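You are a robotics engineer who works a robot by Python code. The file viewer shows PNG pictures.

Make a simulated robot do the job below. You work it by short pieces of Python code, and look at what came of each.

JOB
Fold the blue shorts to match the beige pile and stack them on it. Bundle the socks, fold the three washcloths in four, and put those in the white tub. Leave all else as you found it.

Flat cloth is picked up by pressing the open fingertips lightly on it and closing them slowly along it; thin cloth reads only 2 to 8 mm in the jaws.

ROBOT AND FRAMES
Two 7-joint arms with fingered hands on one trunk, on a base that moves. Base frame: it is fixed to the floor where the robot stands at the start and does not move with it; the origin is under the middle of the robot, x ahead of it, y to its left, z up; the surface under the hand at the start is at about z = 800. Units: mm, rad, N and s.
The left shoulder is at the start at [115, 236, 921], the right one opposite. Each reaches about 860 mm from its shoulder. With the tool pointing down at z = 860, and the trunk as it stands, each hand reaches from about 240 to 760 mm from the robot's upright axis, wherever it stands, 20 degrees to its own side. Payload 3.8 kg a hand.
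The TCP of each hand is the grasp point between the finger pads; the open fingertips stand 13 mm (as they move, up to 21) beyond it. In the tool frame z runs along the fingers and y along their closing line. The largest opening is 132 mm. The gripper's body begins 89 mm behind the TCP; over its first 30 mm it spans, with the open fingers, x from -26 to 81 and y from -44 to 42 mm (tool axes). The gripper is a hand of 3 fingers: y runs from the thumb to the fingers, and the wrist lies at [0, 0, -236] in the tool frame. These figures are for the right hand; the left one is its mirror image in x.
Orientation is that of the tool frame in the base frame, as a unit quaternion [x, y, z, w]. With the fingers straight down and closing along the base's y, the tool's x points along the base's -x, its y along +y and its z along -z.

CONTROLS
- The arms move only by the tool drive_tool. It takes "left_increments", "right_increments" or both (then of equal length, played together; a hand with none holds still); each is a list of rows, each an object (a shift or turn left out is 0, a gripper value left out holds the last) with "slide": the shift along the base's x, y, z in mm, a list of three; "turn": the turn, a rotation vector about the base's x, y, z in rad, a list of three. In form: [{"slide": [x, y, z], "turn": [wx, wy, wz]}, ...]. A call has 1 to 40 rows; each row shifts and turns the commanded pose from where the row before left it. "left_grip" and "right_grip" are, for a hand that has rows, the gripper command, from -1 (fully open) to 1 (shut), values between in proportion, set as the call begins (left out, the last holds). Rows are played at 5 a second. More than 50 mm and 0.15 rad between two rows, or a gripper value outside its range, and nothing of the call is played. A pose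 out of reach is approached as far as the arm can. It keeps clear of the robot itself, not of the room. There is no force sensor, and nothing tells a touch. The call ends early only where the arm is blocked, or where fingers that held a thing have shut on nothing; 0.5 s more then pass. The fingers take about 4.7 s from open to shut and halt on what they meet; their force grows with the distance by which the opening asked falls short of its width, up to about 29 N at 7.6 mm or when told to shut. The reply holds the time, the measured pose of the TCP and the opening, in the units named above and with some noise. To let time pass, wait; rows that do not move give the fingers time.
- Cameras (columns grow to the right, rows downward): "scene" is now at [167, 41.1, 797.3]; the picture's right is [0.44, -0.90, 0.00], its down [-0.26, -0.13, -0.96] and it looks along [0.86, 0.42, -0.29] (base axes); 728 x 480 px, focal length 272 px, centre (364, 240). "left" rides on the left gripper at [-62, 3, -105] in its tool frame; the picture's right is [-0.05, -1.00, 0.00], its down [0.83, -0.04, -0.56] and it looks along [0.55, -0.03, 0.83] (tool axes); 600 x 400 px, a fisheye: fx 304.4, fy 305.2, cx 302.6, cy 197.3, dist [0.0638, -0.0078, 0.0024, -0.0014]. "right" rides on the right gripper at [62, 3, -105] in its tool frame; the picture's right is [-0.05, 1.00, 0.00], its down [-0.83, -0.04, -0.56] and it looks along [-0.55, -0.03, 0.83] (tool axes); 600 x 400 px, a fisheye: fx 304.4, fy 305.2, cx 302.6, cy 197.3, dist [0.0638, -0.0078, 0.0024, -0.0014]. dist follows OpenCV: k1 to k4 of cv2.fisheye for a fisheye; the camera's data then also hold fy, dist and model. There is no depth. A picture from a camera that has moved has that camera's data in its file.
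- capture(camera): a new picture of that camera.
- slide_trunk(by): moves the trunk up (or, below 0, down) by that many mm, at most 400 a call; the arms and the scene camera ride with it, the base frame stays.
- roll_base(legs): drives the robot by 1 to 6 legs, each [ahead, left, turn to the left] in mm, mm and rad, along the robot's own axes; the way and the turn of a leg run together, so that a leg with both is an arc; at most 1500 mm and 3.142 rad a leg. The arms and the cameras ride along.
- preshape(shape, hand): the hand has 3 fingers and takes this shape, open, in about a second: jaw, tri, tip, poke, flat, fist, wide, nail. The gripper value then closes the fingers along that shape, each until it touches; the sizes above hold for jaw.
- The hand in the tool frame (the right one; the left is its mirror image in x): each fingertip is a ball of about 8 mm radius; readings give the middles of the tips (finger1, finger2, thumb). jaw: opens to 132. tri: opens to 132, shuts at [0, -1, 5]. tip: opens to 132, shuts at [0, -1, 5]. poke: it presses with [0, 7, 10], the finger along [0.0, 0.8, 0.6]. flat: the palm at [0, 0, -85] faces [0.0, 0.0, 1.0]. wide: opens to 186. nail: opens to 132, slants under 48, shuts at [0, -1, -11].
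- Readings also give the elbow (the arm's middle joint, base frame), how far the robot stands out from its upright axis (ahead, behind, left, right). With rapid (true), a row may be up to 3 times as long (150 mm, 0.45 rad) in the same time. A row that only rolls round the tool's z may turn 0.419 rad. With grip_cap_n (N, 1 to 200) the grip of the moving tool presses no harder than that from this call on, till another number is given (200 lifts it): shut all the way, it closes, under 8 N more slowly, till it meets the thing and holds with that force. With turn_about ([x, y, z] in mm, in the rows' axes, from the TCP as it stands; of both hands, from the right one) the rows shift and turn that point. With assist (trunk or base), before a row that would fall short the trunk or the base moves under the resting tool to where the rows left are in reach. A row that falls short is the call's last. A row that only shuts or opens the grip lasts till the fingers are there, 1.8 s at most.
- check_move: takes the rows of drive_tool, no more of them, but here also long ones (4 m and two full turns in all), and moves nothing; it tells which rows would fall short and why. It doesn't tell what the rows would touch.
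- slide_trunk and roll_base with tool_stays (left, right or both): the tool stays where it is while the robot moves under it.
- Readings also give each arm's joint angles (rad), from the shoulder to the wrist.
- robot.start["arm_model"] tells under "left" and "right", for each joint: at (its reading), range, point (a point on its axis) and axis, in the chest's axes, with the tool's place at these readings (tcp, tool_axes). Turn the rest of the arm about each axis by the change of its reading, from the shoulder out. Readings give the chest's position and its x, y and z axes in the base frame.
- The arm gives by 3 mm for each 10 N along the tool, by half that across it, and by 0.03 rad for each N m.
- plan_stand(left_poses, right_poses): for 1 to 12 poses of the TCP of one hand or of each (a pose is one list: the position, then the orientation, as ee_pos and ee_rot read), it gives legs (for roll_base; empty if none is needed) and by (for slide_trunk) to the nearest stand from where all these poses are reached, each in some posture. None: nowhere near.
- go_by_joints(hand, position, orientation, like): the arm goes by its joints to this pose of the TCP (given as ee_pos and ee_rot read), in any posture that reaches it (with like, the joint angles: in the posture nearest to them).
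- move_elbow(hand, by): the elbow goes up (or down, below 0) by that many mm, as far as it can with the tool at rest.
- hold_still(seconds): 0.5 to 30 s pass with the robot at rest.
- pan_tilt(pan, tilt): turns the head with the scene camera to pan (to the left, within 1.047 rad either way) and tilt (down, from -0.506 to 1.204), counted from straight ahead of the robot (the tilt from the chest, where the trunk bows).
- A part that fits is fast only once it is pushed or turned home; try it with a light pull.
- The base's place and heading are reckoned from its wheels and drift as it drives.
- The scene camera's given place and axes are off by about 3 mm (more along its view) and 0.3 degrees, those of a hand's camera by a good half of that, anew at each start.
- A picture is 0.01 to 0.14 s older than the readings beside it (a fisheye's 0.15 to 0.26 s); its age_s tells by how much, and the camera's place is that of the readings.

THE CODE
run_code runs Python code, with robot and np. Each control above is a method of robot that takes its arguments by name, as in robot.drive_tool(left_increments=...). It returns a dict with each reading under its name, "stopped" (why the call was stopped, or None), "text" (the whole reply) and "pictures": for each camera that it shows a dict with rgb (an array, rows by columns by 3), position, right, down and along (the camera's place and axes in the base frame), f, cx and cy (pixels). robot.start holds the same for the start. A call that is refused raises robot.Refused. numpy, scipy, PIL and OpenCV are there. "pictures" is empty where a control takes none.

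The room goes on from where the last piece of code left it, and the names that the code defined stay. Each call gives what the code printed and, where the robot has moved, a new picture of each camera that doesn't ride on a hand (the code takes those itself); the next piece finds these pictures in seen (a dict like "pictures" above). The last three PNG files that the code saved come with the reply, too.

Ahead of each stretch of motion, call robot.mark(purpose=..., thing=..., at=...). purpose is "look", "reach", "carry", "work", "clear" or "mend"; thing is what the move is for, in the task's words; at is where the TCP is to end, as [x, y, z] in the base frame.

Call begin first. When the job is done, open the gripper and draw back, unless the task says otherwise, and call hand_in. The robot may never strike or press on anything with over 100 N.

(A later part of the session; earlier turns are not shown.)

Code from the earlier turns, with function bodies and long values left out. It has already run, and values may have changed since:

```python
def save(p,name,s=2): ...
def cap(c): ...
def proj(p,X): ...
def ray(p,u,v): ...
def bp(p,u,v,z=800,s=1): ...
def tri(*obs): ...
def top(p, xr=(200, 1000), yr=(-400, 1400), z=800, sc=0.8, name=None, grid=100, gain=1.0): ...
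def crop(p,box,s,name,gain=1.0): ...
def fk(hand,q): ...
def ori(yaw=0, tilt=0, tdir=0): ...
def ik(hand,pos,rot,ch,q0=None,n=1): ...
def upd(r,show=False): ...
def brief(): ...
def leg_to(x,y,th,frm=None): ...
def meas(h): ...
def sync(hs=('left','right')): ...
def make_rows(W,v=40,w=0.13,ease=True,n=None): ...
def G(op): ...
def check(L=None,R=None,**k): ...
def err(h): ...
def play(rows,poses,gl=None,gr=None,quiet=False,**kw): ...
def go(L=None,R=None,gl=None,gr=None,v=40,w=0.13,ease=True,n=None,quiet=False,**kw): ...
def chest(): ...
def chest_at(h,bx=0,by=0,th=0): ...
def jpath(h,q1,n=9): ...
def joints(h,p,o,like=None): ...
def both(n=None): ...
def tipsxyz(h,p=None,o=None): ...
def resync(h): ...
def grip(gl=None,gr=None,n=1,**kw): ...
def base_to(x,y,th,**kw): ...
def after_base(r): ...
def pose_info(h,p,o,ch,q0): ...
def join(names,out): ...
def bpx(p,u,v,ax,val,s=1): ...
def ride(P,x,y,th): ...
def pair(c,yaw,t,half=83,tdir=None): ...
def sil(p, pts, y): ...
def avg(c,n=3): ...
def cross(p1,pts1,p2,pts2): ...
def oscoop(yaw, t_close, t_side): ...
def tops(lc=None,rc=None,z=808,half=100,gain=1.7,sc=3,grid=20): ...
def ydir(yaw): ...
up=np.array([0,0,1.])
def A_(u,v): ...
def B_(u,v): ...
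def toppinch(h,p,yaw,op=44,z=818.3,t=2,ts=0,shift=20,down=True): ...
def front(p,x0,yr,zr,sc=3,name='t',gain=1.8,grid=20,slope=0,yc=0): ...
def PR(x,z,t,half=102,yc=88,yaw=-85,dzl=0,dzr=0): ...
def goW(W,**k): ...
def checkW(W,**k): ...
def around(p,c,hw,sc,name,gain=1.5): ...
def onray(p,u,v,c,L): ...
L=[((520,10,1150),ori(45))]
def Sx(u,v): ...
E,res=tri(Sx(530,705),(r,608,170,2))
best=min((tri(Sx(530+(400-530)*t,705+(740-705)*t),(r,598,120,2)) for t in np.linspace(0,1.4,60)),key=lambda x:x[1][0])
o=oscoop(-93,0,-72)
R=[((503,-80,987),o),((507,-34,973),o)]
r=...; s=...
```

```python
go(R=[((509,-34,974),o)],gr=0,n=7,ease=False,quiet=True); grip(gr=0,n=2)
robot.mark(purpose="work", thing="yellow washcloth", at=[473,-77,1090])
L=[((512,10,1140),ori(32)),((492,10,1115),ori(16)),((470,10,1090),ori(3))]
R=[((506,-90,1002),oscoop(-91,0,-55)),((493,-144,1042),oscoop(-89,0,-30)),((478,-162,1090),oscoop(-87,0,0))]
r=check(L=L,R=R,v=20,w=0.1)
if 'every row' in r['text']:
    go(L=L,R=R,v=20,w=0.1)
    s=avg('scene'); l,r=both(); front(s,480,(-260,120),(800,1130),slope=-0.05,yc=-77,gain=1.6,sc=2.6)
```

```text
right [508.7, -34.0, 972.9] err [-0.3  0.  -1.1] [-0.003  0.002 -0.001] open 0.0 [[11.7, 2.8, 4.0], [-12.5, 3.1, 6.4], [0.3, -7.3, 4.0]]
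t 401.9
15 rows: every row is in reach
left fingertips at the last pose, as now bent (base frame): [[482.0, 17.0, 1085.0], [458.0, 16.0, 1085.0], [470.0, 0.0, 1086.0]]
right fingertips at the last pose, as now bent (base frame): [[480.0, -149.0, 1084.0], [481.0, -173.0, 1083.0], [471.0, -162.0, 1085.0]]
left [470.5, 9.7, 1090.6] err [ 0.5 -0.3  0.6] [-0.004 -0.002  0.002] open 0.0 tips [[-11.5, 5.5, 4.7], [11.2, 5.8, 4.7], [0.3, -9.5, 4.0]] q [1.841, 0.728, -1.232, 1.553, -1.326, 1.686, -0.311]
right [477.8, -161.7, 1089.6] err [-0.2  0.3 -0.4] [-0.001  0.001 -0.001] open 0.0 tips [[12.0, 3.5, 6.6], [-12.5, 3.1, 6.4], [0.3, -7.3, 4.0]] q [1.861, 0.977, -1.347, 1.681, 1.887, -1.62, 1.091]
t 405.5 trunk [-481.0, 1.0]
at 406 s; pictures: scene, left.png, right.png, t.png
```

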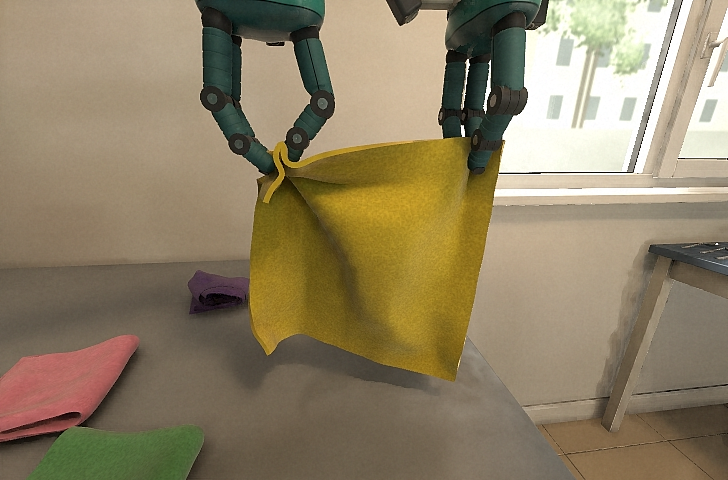

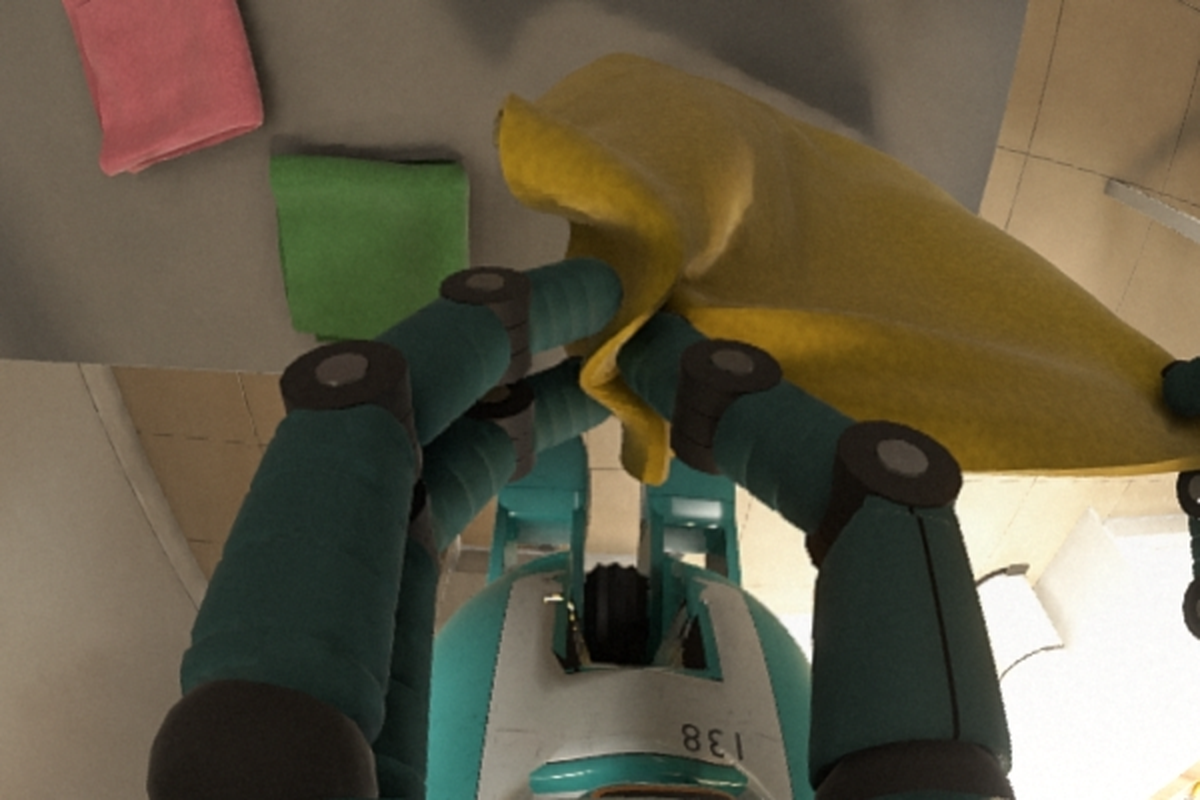

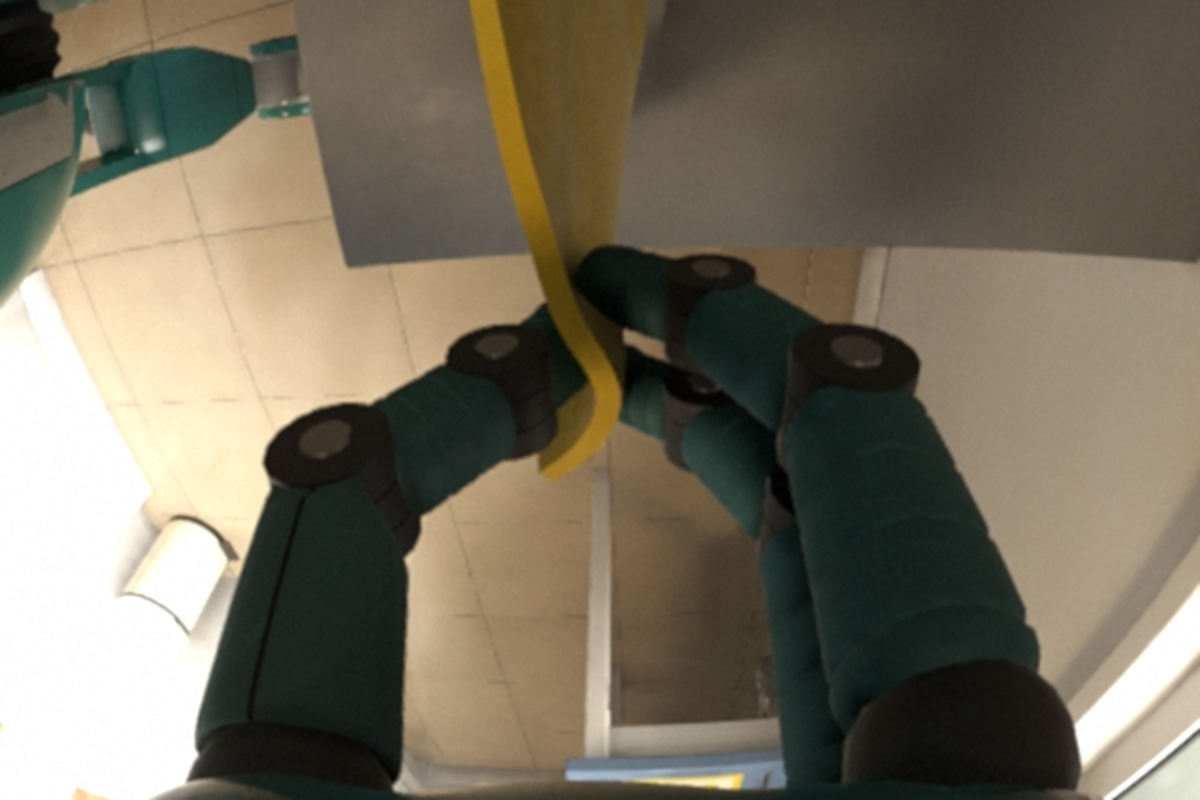

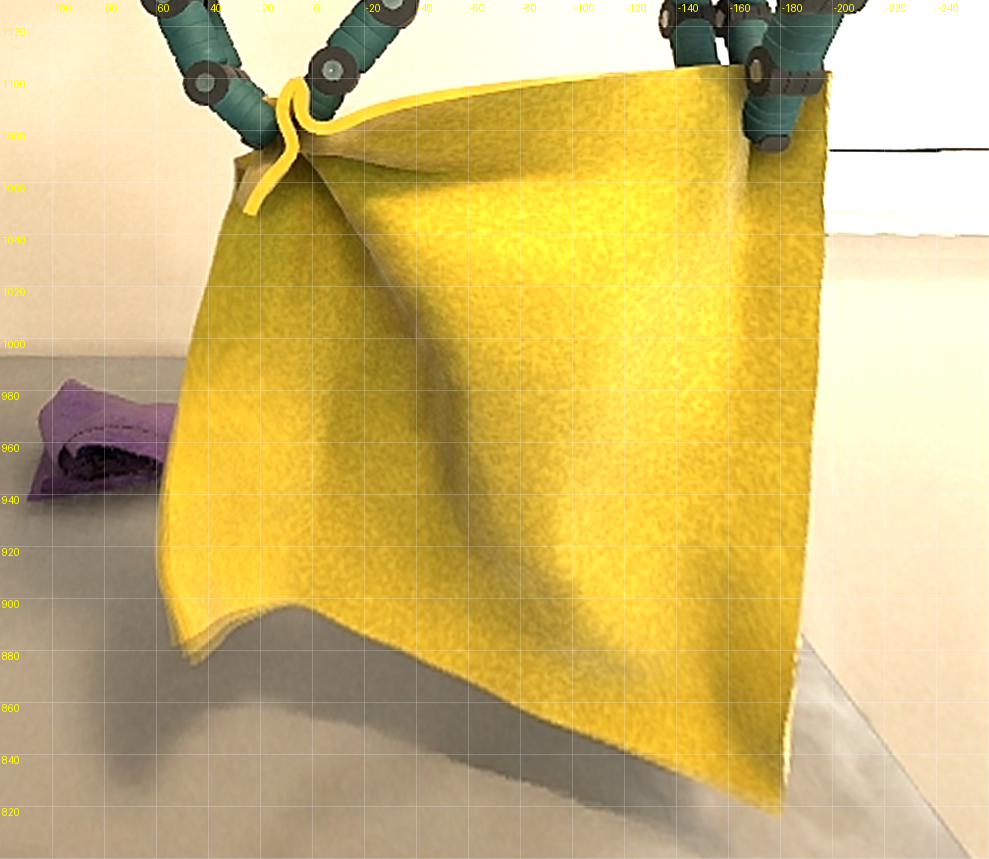

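```python
robot.mark(purpose="work", thing="yellow washcloth", at=[510,-72,915])
upd(robot.pan_tilt(pan=-0.05,tilt=0.75))
base_to(-60,-50,0.035)
def PY(x,z,t=0,dxl=-14,dzl=-10,yl=10,yr=-162,tl=None):
    return (np.array([x+dxl,yl,z+dzl]),oscoop(3,0,t if tl is None else tl)),(np.array([x,yr,z]),oscoop(-87,t,0))
W=[PY(300,1075),PY(335,1046),PY(410,1018)]
if checkW(W+[PY(510,915)],v=22):
    goW(W,v=22)
    s=avg('scene'); crop(s,(170,20,570,300),3,'c',1.4)
```

```text
left [389.9, 3.4, 1089.5] [-0.025, 1.0, -0.002, 0.0] open 0.0 q [1.841, 0.728, -1.234, 1.553, -1.326, 1.684, -0.309] elbow [257.8, 270.0, 1284.1]
right [396.9, -167.7, 1088.5] [0.69, 0.724, -0.002, 0.0] open 0.0 q [1.861, 0.977, -1.347, 1.681, 1.887, -1.62, 1.091] elbow [247.1, -425.0, 1302.9]
t 409.3 base [-60.3, -50.8, 0.031] trunk [-481.0, 1.0]
20 rows: every row is in reach
left fingertips at the last pose, as now bent (base frame): [[507.0, 17.0, 900.0], [483.0, 16.0, 900.0], [496.0, 0.0, 901.0]]
right fingertips at the last pose, as now bent (base frame): [[512.0, -150.0, 909.0], [513.0, -174.0, 909.0], [502.0, -163.0, 911.0]]
left [395.2, 9.5, 1008.4] err [-0.8 -0.5  0.4] [-0.004 -0.002 -0.   ] open 0.0 tips [[-11.5, 5.5, 4.7], [11.2, 5.8, 4.7], [0.3, -9.5, 4.0]] q [1.702, 0.714, -1.288, 1.602, -1.449, 1.573, -0.304]
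right [409.4, -162.4, 1018.3] err [-0.6 -0.4  0.3] [-0.002  0.004 -0.007] open 0.0 tips [[12.0, 3.5, 6.6], [-12.5, 3.1, 6.4], [0.3, -7.3, 4.0]] q [1.742, 0.925, -1.388, 1.674, 1.775, -1.517, 1.093]
t 412.6 trunk [-481.0, 1.0]
at 413 s; pictures: scene, c.png
```

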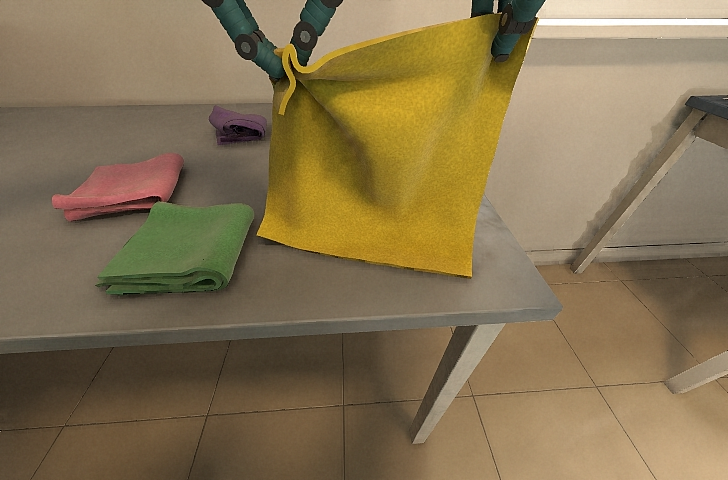

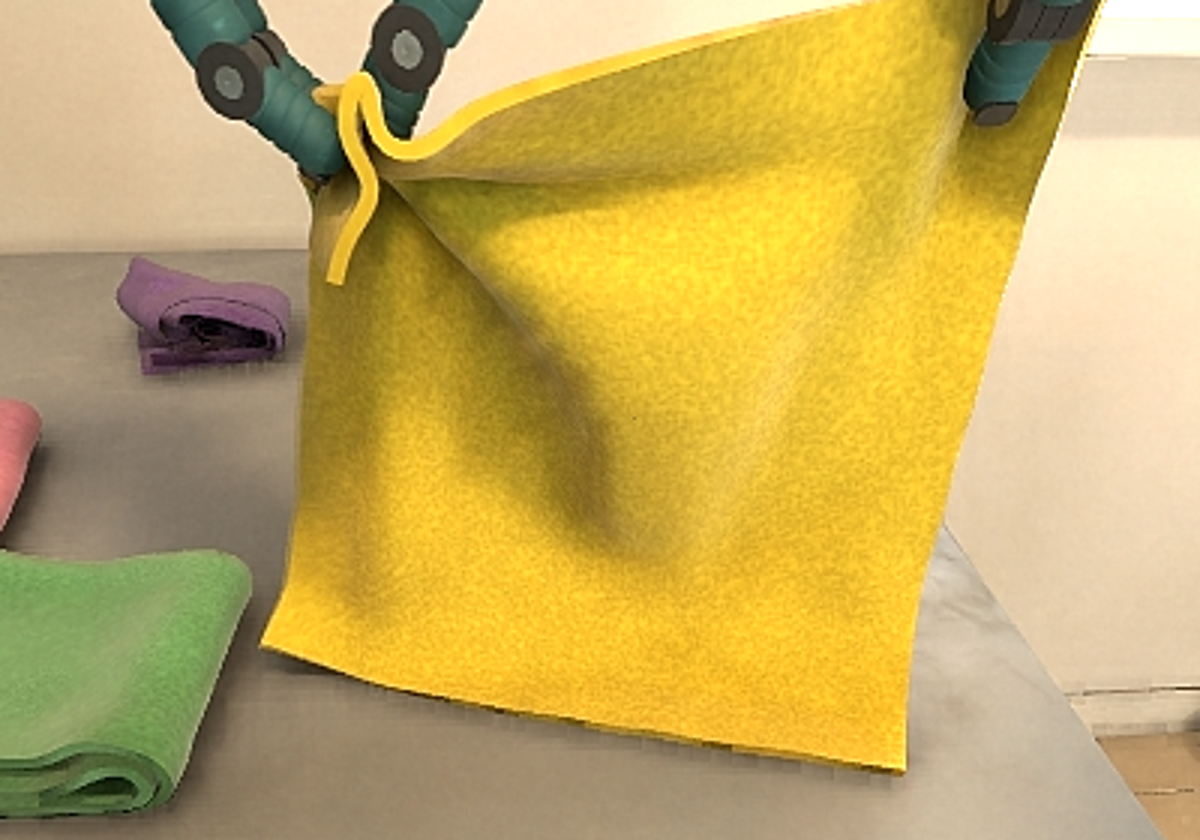

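```python
for uv in [(262,645),(400,694),(650,742),(907,773)]:
    u,v=170+(uv[0]+.5)/3-.5,20+(uv[1]+.5)/3-.5
    print(bp(s,u,v,805).round(),bp(s,u,v,815).round())
l,r=both()
```

```text
[403.  88. 805.] [392.  82. 815.]
[371.  22. 805.] [361.  19. 815.]
[343. -81. 805.] [334. -80. 815.]
[ 325. -177.  805.] [ 317. -172.  815.]
at 413 s; pictures: left.png, right.png
```

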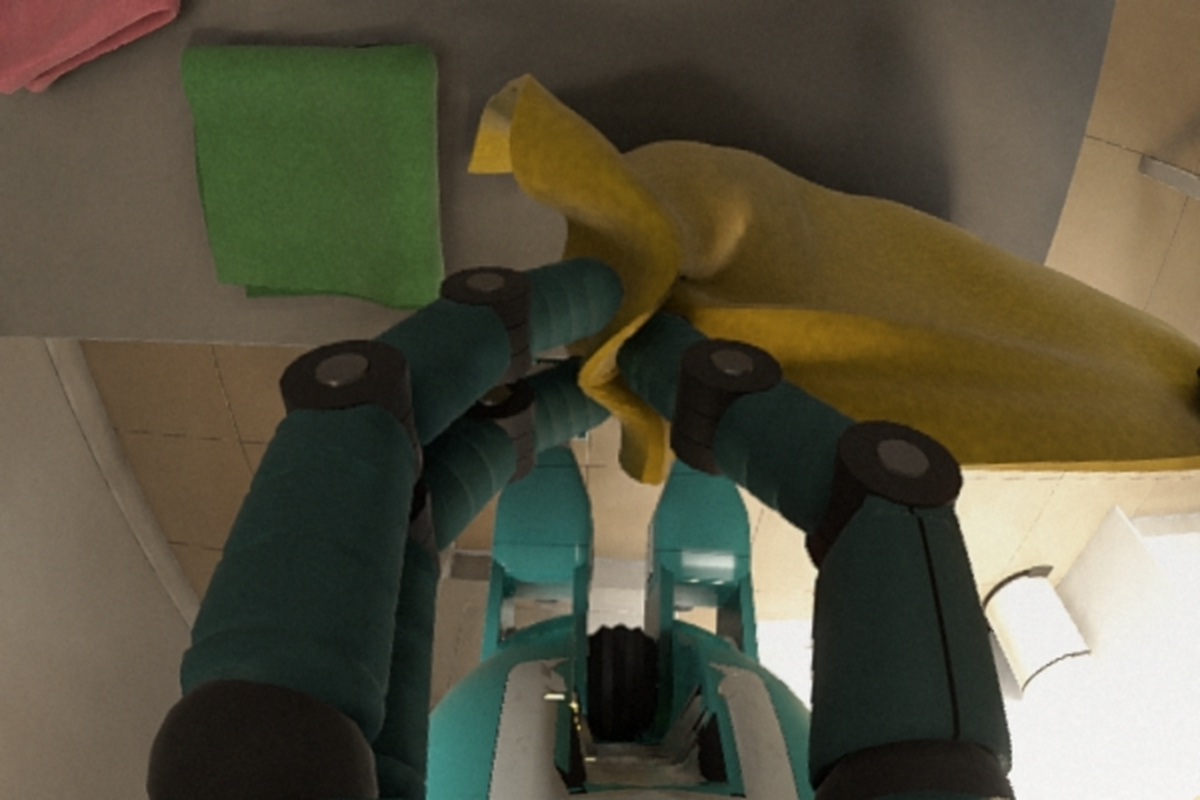

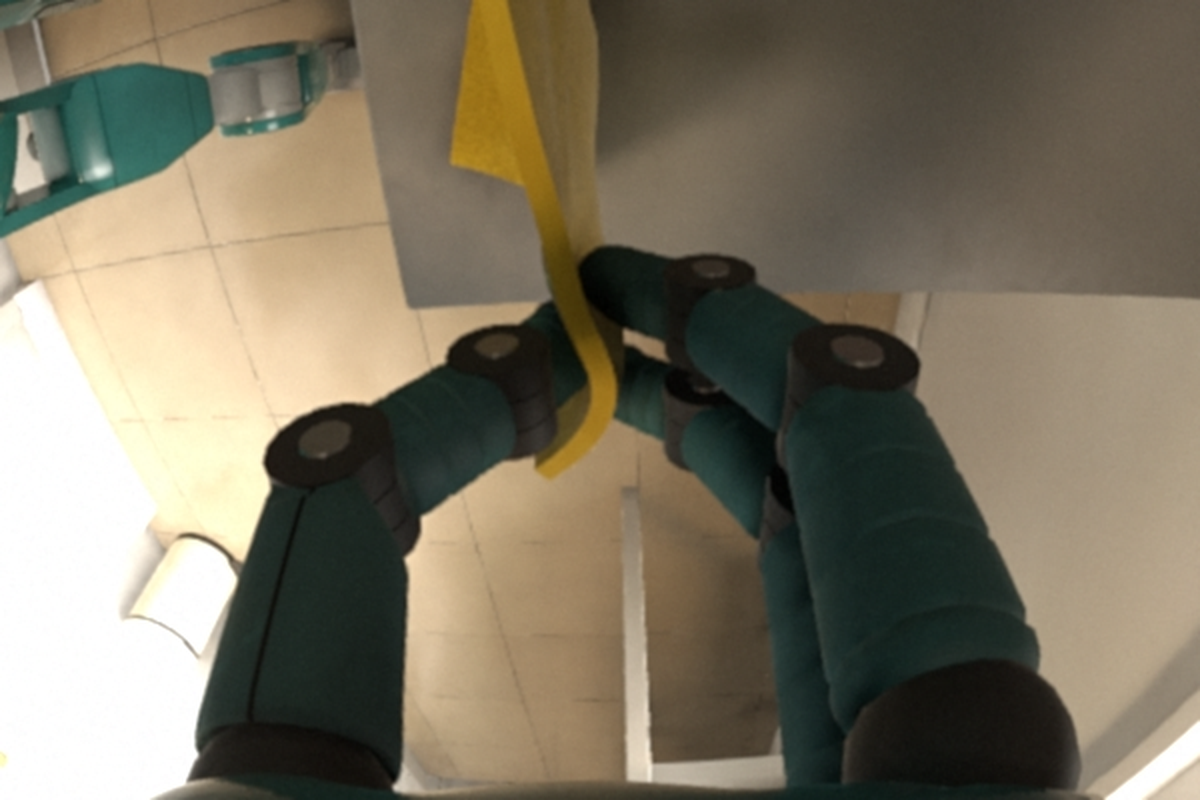

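```python
print(bp(r,226,82,805))
hd=-12
fv=np.array([np.cos(np.radians(hd)),np.sin(np.radians(hd)),0]); uv_=np.array([-fv[1],fv[0],0])
Rc=np.array([326.,-174,0])
def PY(fr,zr,fl,zl,tr=0,tl=0,tcl=0,ul=195,ur=26):
    return (Rc+ul*uv_+fl*fv+zl*up,oscoop(hd,tcl,tl)),(Rc+ur*uv_+fr*fv+zr*up,oscoop(hd-90,tr,0))
W=[PY(105,965,68,950,ul=192),PY(135,920,102,897,ul=191)]
for w in W: print(w[0][0],w[1][0],np.linalg.norm(w[0][0]-w[1][0]))
if checkW(W+[PY(90,905,70,880),PY(32,845,38,846,tr=25,tcl=25)],v=18):
    goW(W,v=18)
    s=avg('scene'); crop(s,(200,90,540,300),4,'c',1.4)
    l,r=tops(lc=(440,0),rc=(400,-140),half=110,gain=1.5,z=808)
```

```text
[ 326.65632373 -167.3627441   805.        ]
[ 4.32433081e+02 -3.33655635e-01  9.50000000e+02] [ 434.11120204 -170.39888992  965.        ] 170.73371078963874
[465.48218822  -8.38080072 897.        ] [ 463.45563006 -176.63624064  920.        ] 169.83227019621447
17 rows: every row is in reach
left fingertips at the last pose, as now bent (base frame): [[416.0, 14.0, 844.0], [393.0, 19.0, 844.0], [401.0, 2.0, 838.0]]
right fingertips at the last pose, as now bent (base frame): [[369.0, -145.0, 841.0], [364.0, -168.0, 841.0], [357.0, -154.0, 839.0]]
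left [464.7, -7.9, 897.7] err [-0.8  0.5  0.7] [-0.002  0.002  0.003] open 0.0 tips [[-11.5, 5.5, 4.7], [11.6, 5.4, 5.2], [0.3, -9.5, 4.0]] q [1.578, 0.48, -1.375, 1.18, -1.578, 1.436, -0.796]
right [462.0, -176.2, 920.6] err [-1.5  0.4  0.6] [0.004 0.001 0.004] open 0.0 tips [[12.0, 3.5, 6.6], [-12.5, 3.1, 6.4], [0.3, -7.3, 4.0]] q [1.6, 0.817, -1.473, 1.44, 1.667, -1.37, 1.18]
t 415.5 trunk [-481.0, 1.0]
at 415 s; pictures: scene, c.png, j.png
```

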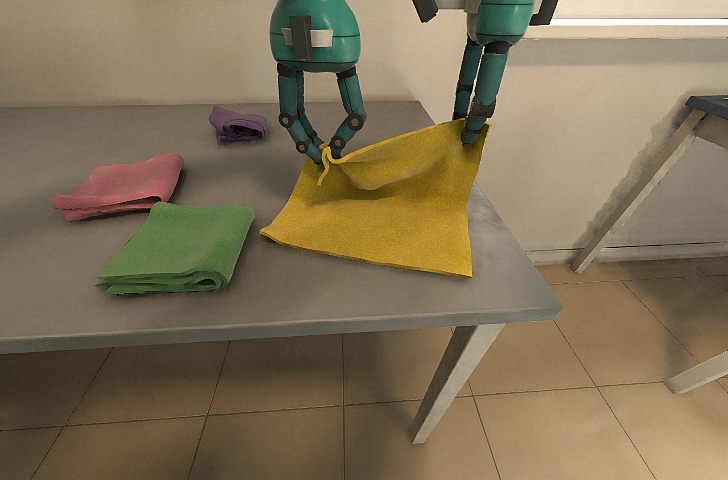

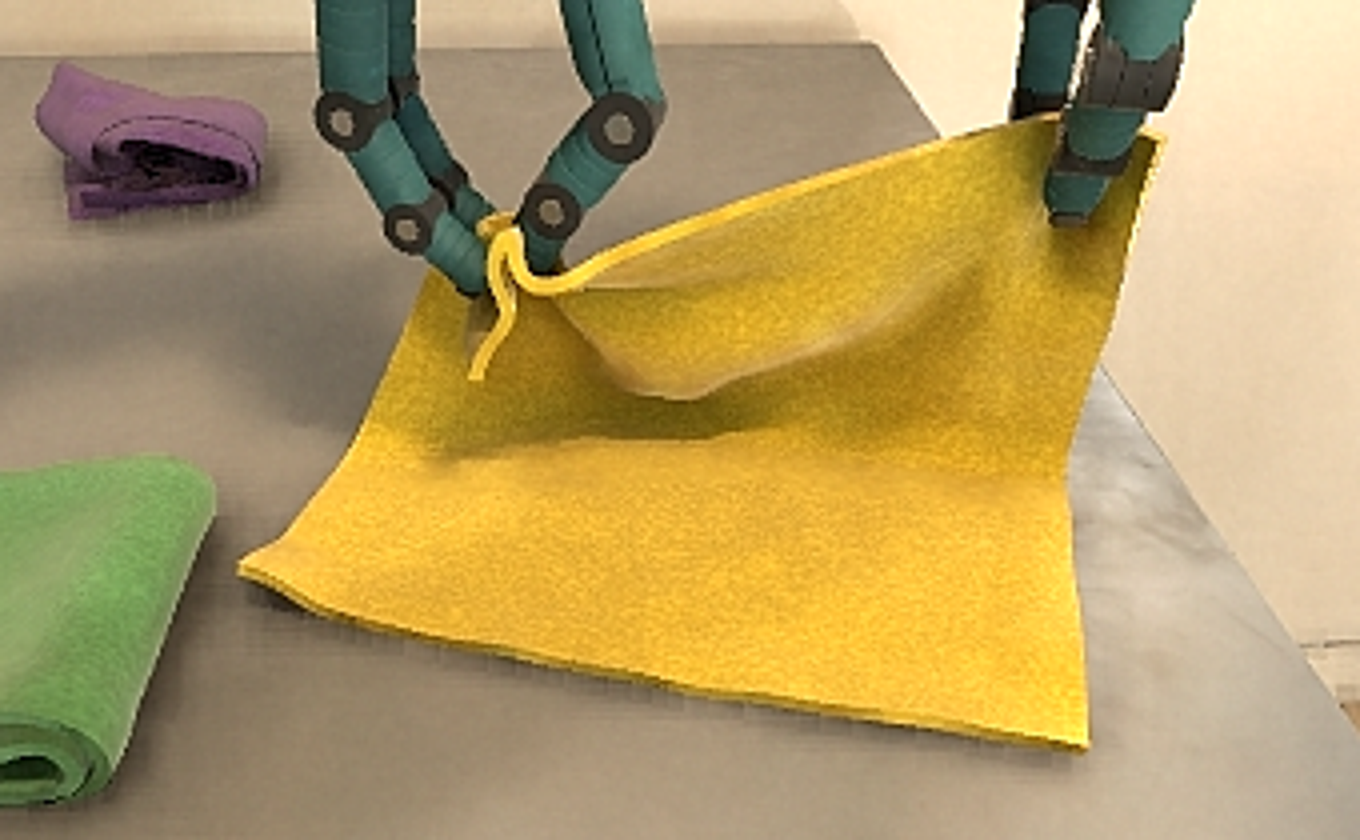

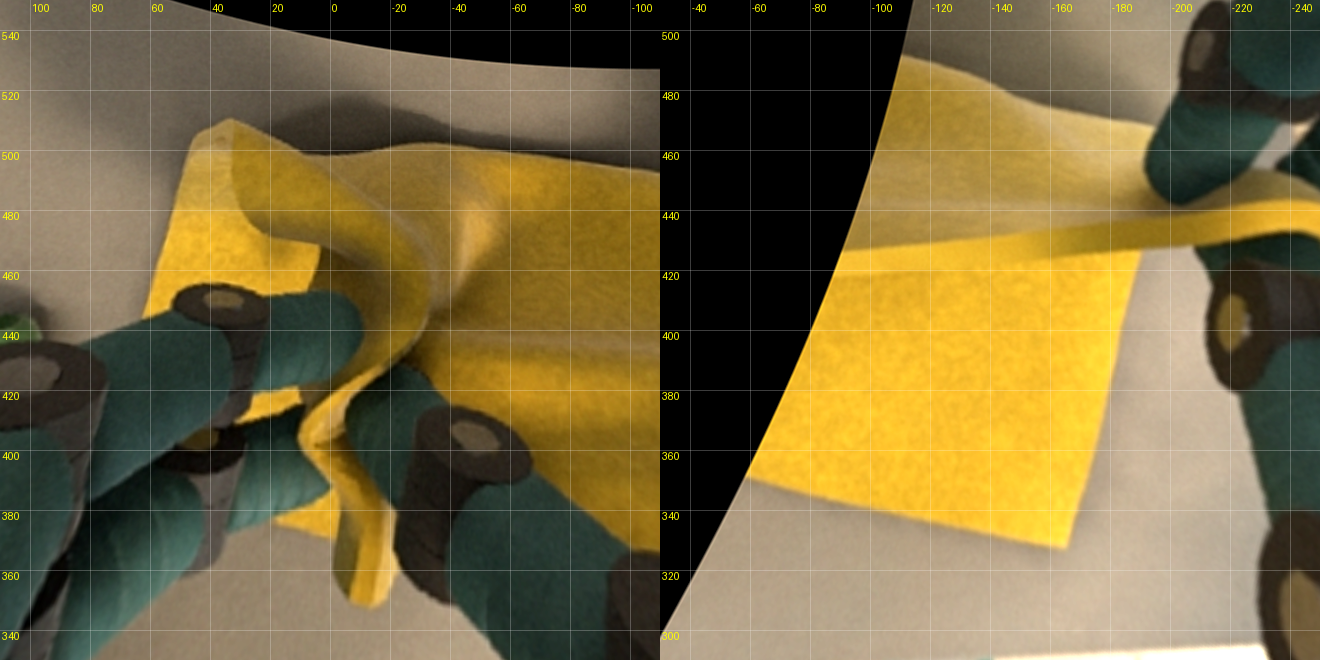

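```python
W=[PY(92,908,80,884,tr=6,tcl=6,ul=198,ur=30),PY(56,880,62,868,tr=16,tcl=15,ul=202,ur=33),PY(34,848,48,848,tr=25,tcl=24,ul=205,ur=34)]
if checkW(W,v=14):
    goW(W,v=14)
    s=avg('scene'); crop(s,(220,130,540,310),4,'c',1.4)
    l,r=tops(lc=(440,0),rc=(400,-120),half=110,gain=1.5,z=810)
```

```text
11 rows: every row is in reach
left fingertips at the last pose, as now bent (base frame): [[428.0, 22.0, 846.0], [405.0, 26.0, 845.0], [414.0, 9.0, 840.0]]
right fingertips at the last pose, as now bent (base frame): [[373.0, -137.0, 844.0], [368.0, -161.0, 844.0], [361.0, -147.0, 842.0]]
left [414.2, 15.6, 848.4] err [-1.4 -0.9  0.4] [-0.004 -0.002 -0.   ] open 0.0 tips [[-12.0, 7.1, 5.8], [10.6, 6.8, 4.4], [0.3, -9.0, 3.1]] q [1.607, 0.351, -1.604, 1.312, -1.765, 1.59, -0.49]
right [365.9, -145.6, 849.3] err [-0.4  2.2  1.3] [ 0.008 -0.     0.001] open 0.0 tips [[11.5, 3.1, 4.3], [-12.5, 3.1, 6.4], [0.3, -7.3, 4.0]] q [1.548, 0.782, -1.698, 2.089, 0.915, -1.339, 2.047]
t 418.2 trunk [-481.0, 1.0]
at 418 s; pictures: scene, c.png, j.png
```

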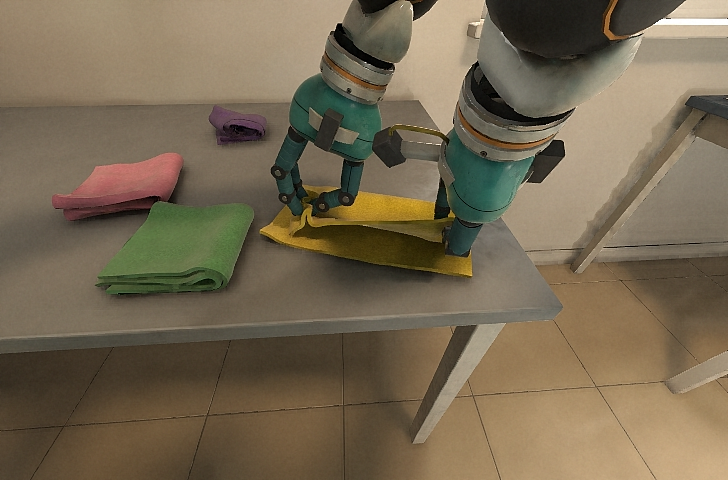

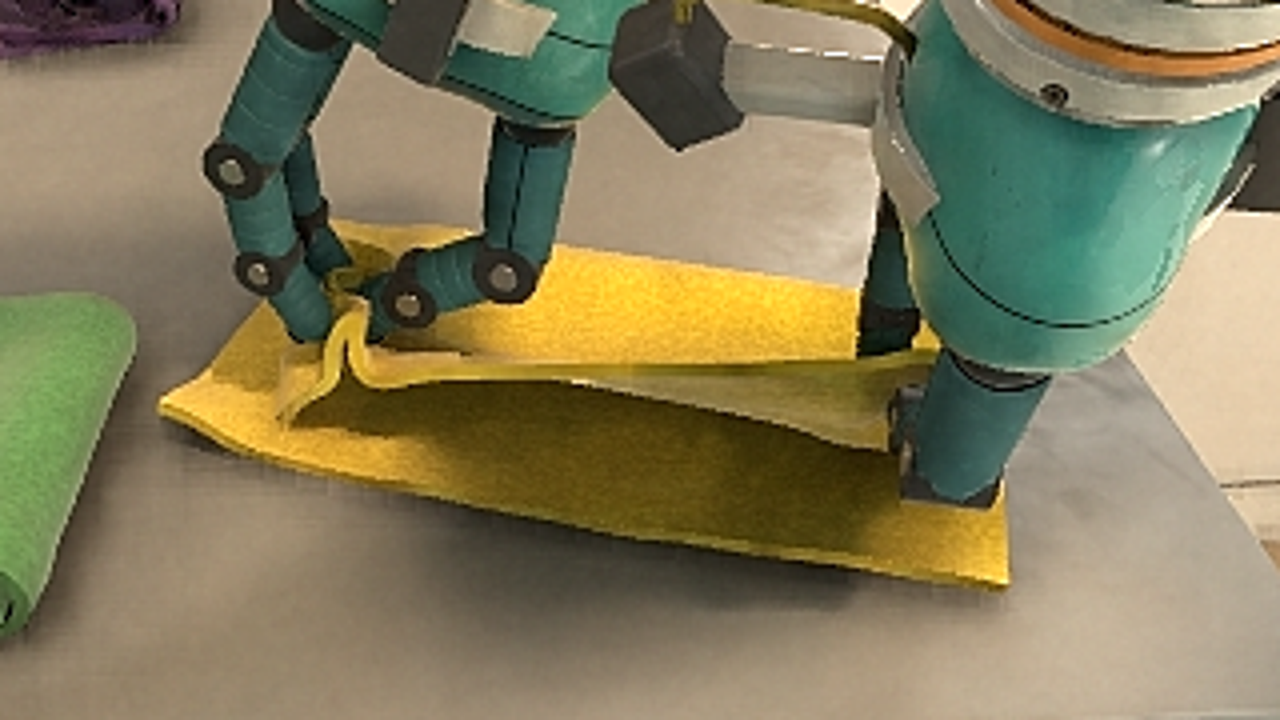

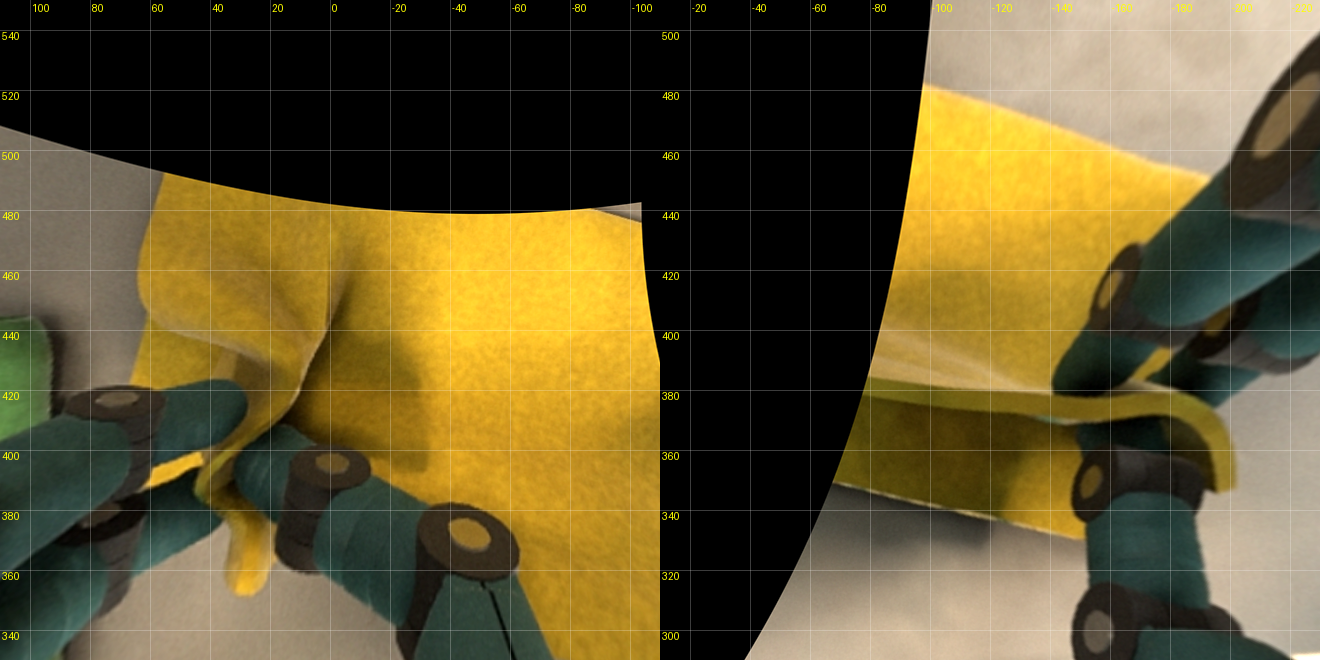

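```python
goW([PY(22,852,48,851,tr=22,tcl=18,ul=205,ur=36)],gl=56,gr=50,n=9,ease=False,quiet=True)
goW([PY(5,868,48,868,tr=15,tcl=12,ul=206,ur=36),PY(5,900,48,900,tr=8,tcl=5,ul=210,ur=34)],v=14)
s=avg('scene'); crop(s,(220,130,540,310),4,'c',1.4)
l,r=tops(lc=(440,0),rc=(400,-120),half=110,gain=1.5,z=810)
```

```text
left [415.6, 22.0, 899.5] err [-1.   0.6 -0.5] [ 0.001 -0.005 -0.001] open 56.9 tips [[-11.8, 35.7, 5.0], [11.9, 36.1, 4.9], [0.0, -38.3, 4.0]] q [1.583, 0.614, -1.426, 1.506, -1.632, 1.466, -0.593]
right [336.8, -141.5, 899.9] err [-1.2  0.3 -0.1] [-0.004 -0.001 -0.005] open 51.1 tips [[12.2, 32.1, 5.1], [-12.1, 33.1, 4.9], [0.5, -35.0, 4.4]] q [1.613, 0.874, -1.546, 2.053, 1.381, -1.319, 1.796]
t 422.0 trunk [-481.0, 1.0]
at 422 s; pictures: scene, c.png, j.png
```

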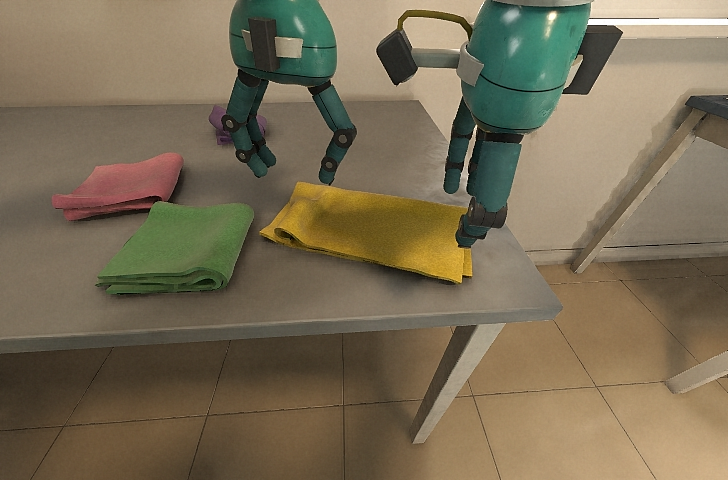

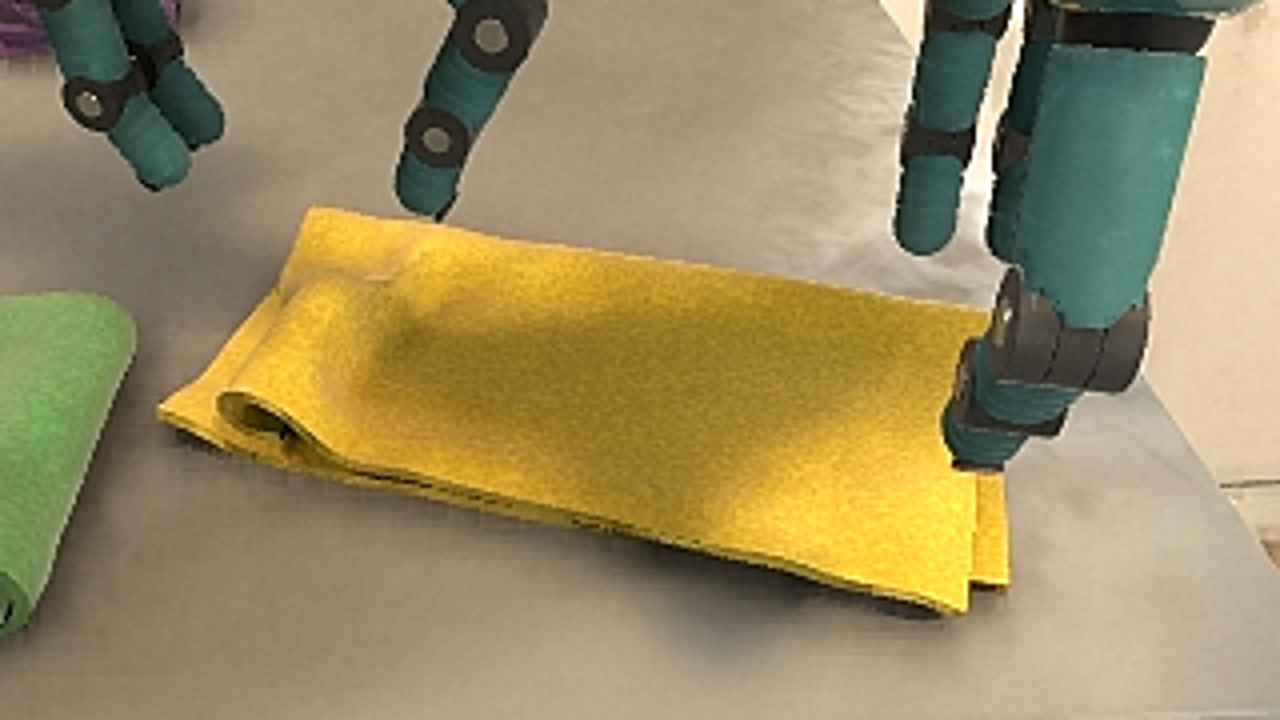

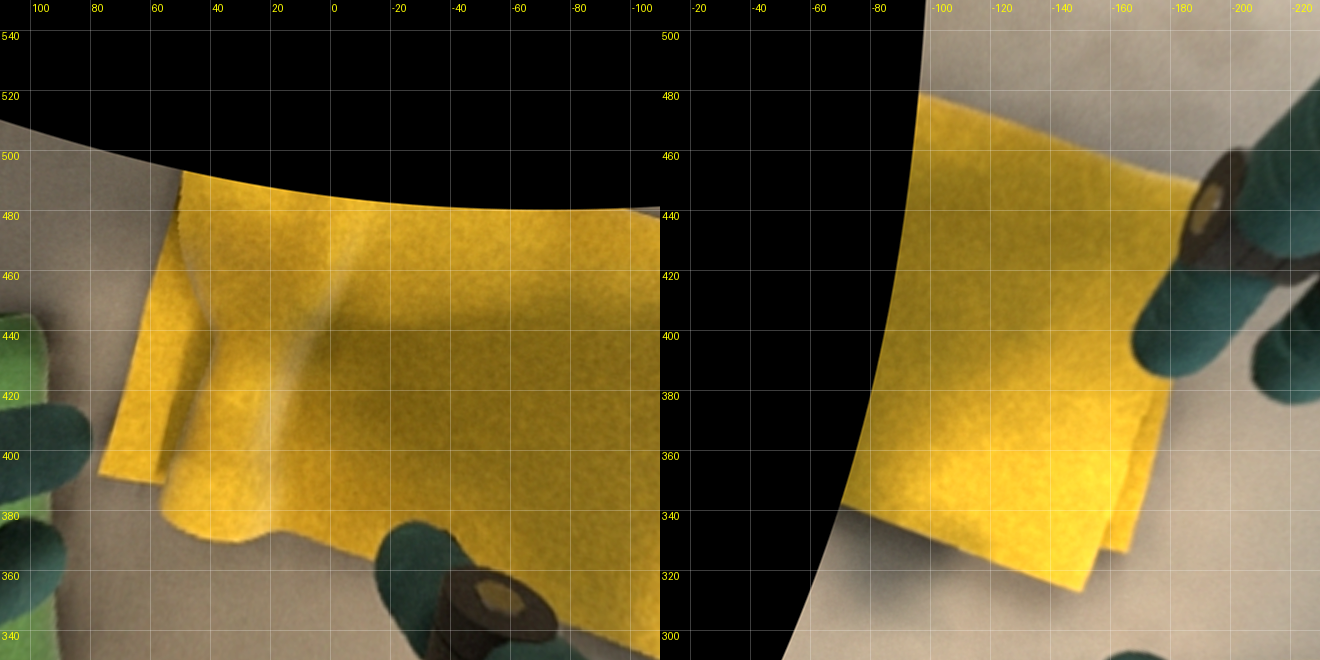

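```python
robot.mark(purpose="mend", thing="yellow washcloth", at=[410,26,828])
o=oscoop(-12,-2,0)
go(L=[((411,26,850),o),((410,26,827.5),o)],R=[((350,-200,915),oscoop(-70,4,0)),((375,-230,915),oscoop(-50,4,0))],gl=44,v=14,w=0.14)
go(L=[((410,26,827.5),o)],gl=0,n=8,ease=False,quiet=True); grip(gl=0,n=2)
l=cap('left'); save(l,'left'); s=avg('scene'); crop(s,(240,160,400,280),7,'c',1.4)
```

```text
left [409.8, 26.7, 826.8] err [-0.2  0.7 -0.7] [0.001 0.    0.001] open 43.7 tips [[-11.8, 29.8, 5.3], [11.7, 29.5, 4.7], [-0.2, -32.1, 4.2]] q [1.428, 0.63, -1.435, 1.482, -1.681, 1.295, -0.661]
right [373.7, -230.0, 915.1] err [-1.3  0.   0.1] [ 0.003  0.    -0.002] open 51.1 tips [[12.2, 32.1, 5.1], [-12.1, 33.1, 4.9], [0.5, -35.0, 4.4]] q [1.567, 1.145, -1.529, 1.958, 1.571, -1.22, 0.475]
t 424.2 trunk [-481.0, 1.0]
left [409.6, 26.5, 827.1] err [-0.4  0.5 -0.4] [0.001 0.    0.001] open 0.0 [[-12.0, 5.2, 5.9], [12.3, 4.8, 5.2], [0.6, -10.2, 4.6]]
t 428.4
at 428 s; pictures: scene, left.png, c.png
```

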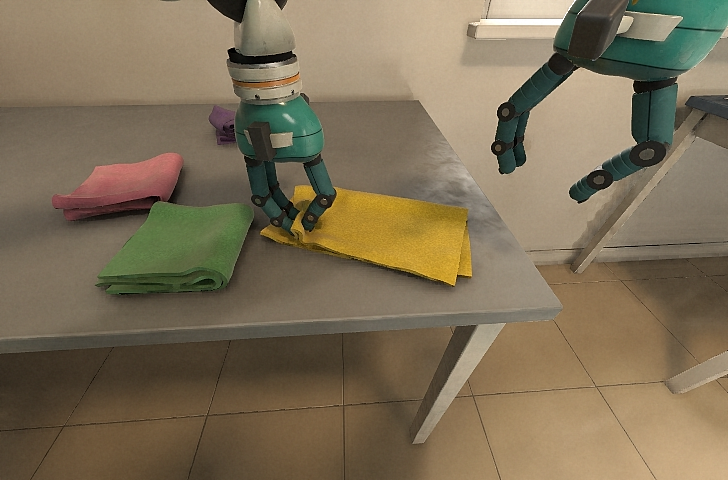

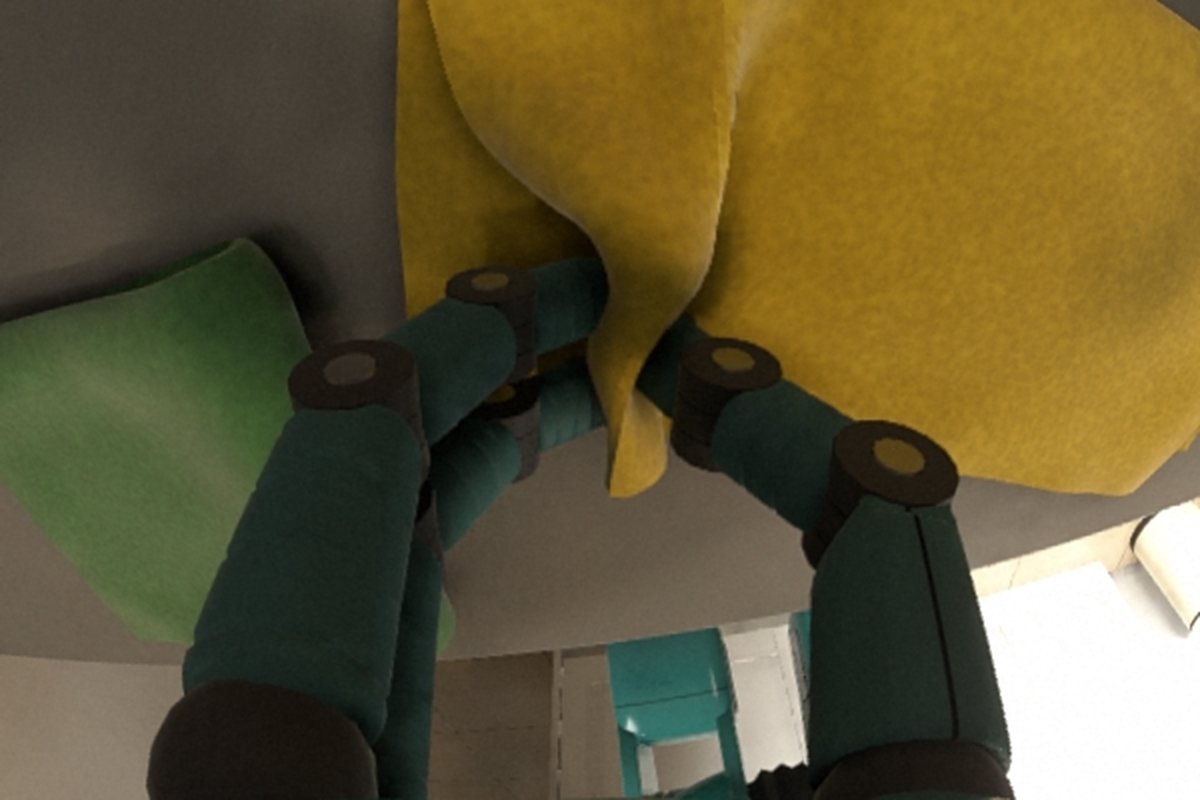

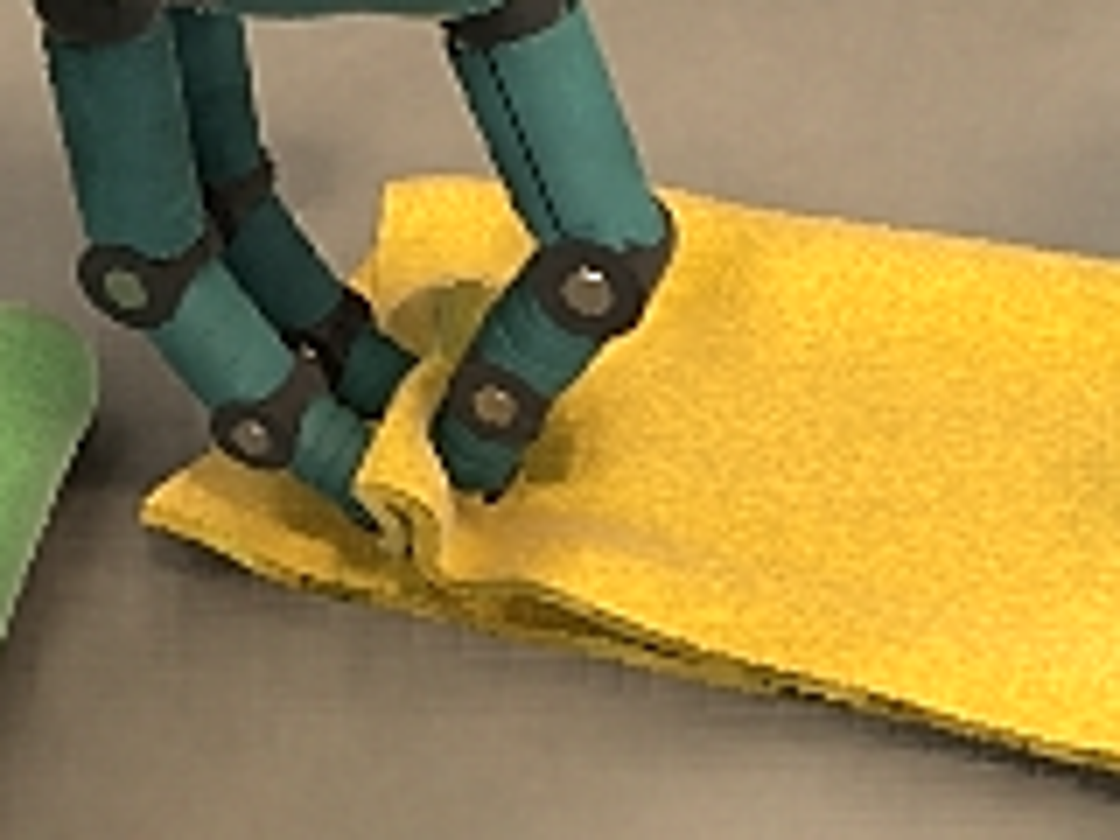

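```python
p=np.array([410,26,0.])
go(L=[(p-8*uv_+5*fv+855*up,oscoop(-12,10,0)),(p-18*uv_+16*fv+878*up,oscoop(-12,24,0))],v=12)
s=avg('scene'); crop(s,(220,130,540,310),4,'c0',1.4)
```

```text
left [420.7, 5.5, 878.0] err [-1.2  0.4  0. ] [ 0.    -0.    -0.002] open 0.0 tips [[-12.0, 5.2, 5.9], [12.3, 4.8, 5.2], [0.7, -9.5, 4.0]] q [1.653, 0.339, -1.569, 1.283, -1.731, 1.637, -0.52]
t 430.3 trunk [-481.0, 1.0]
at 431 s; pictures: scene, c0.png
```

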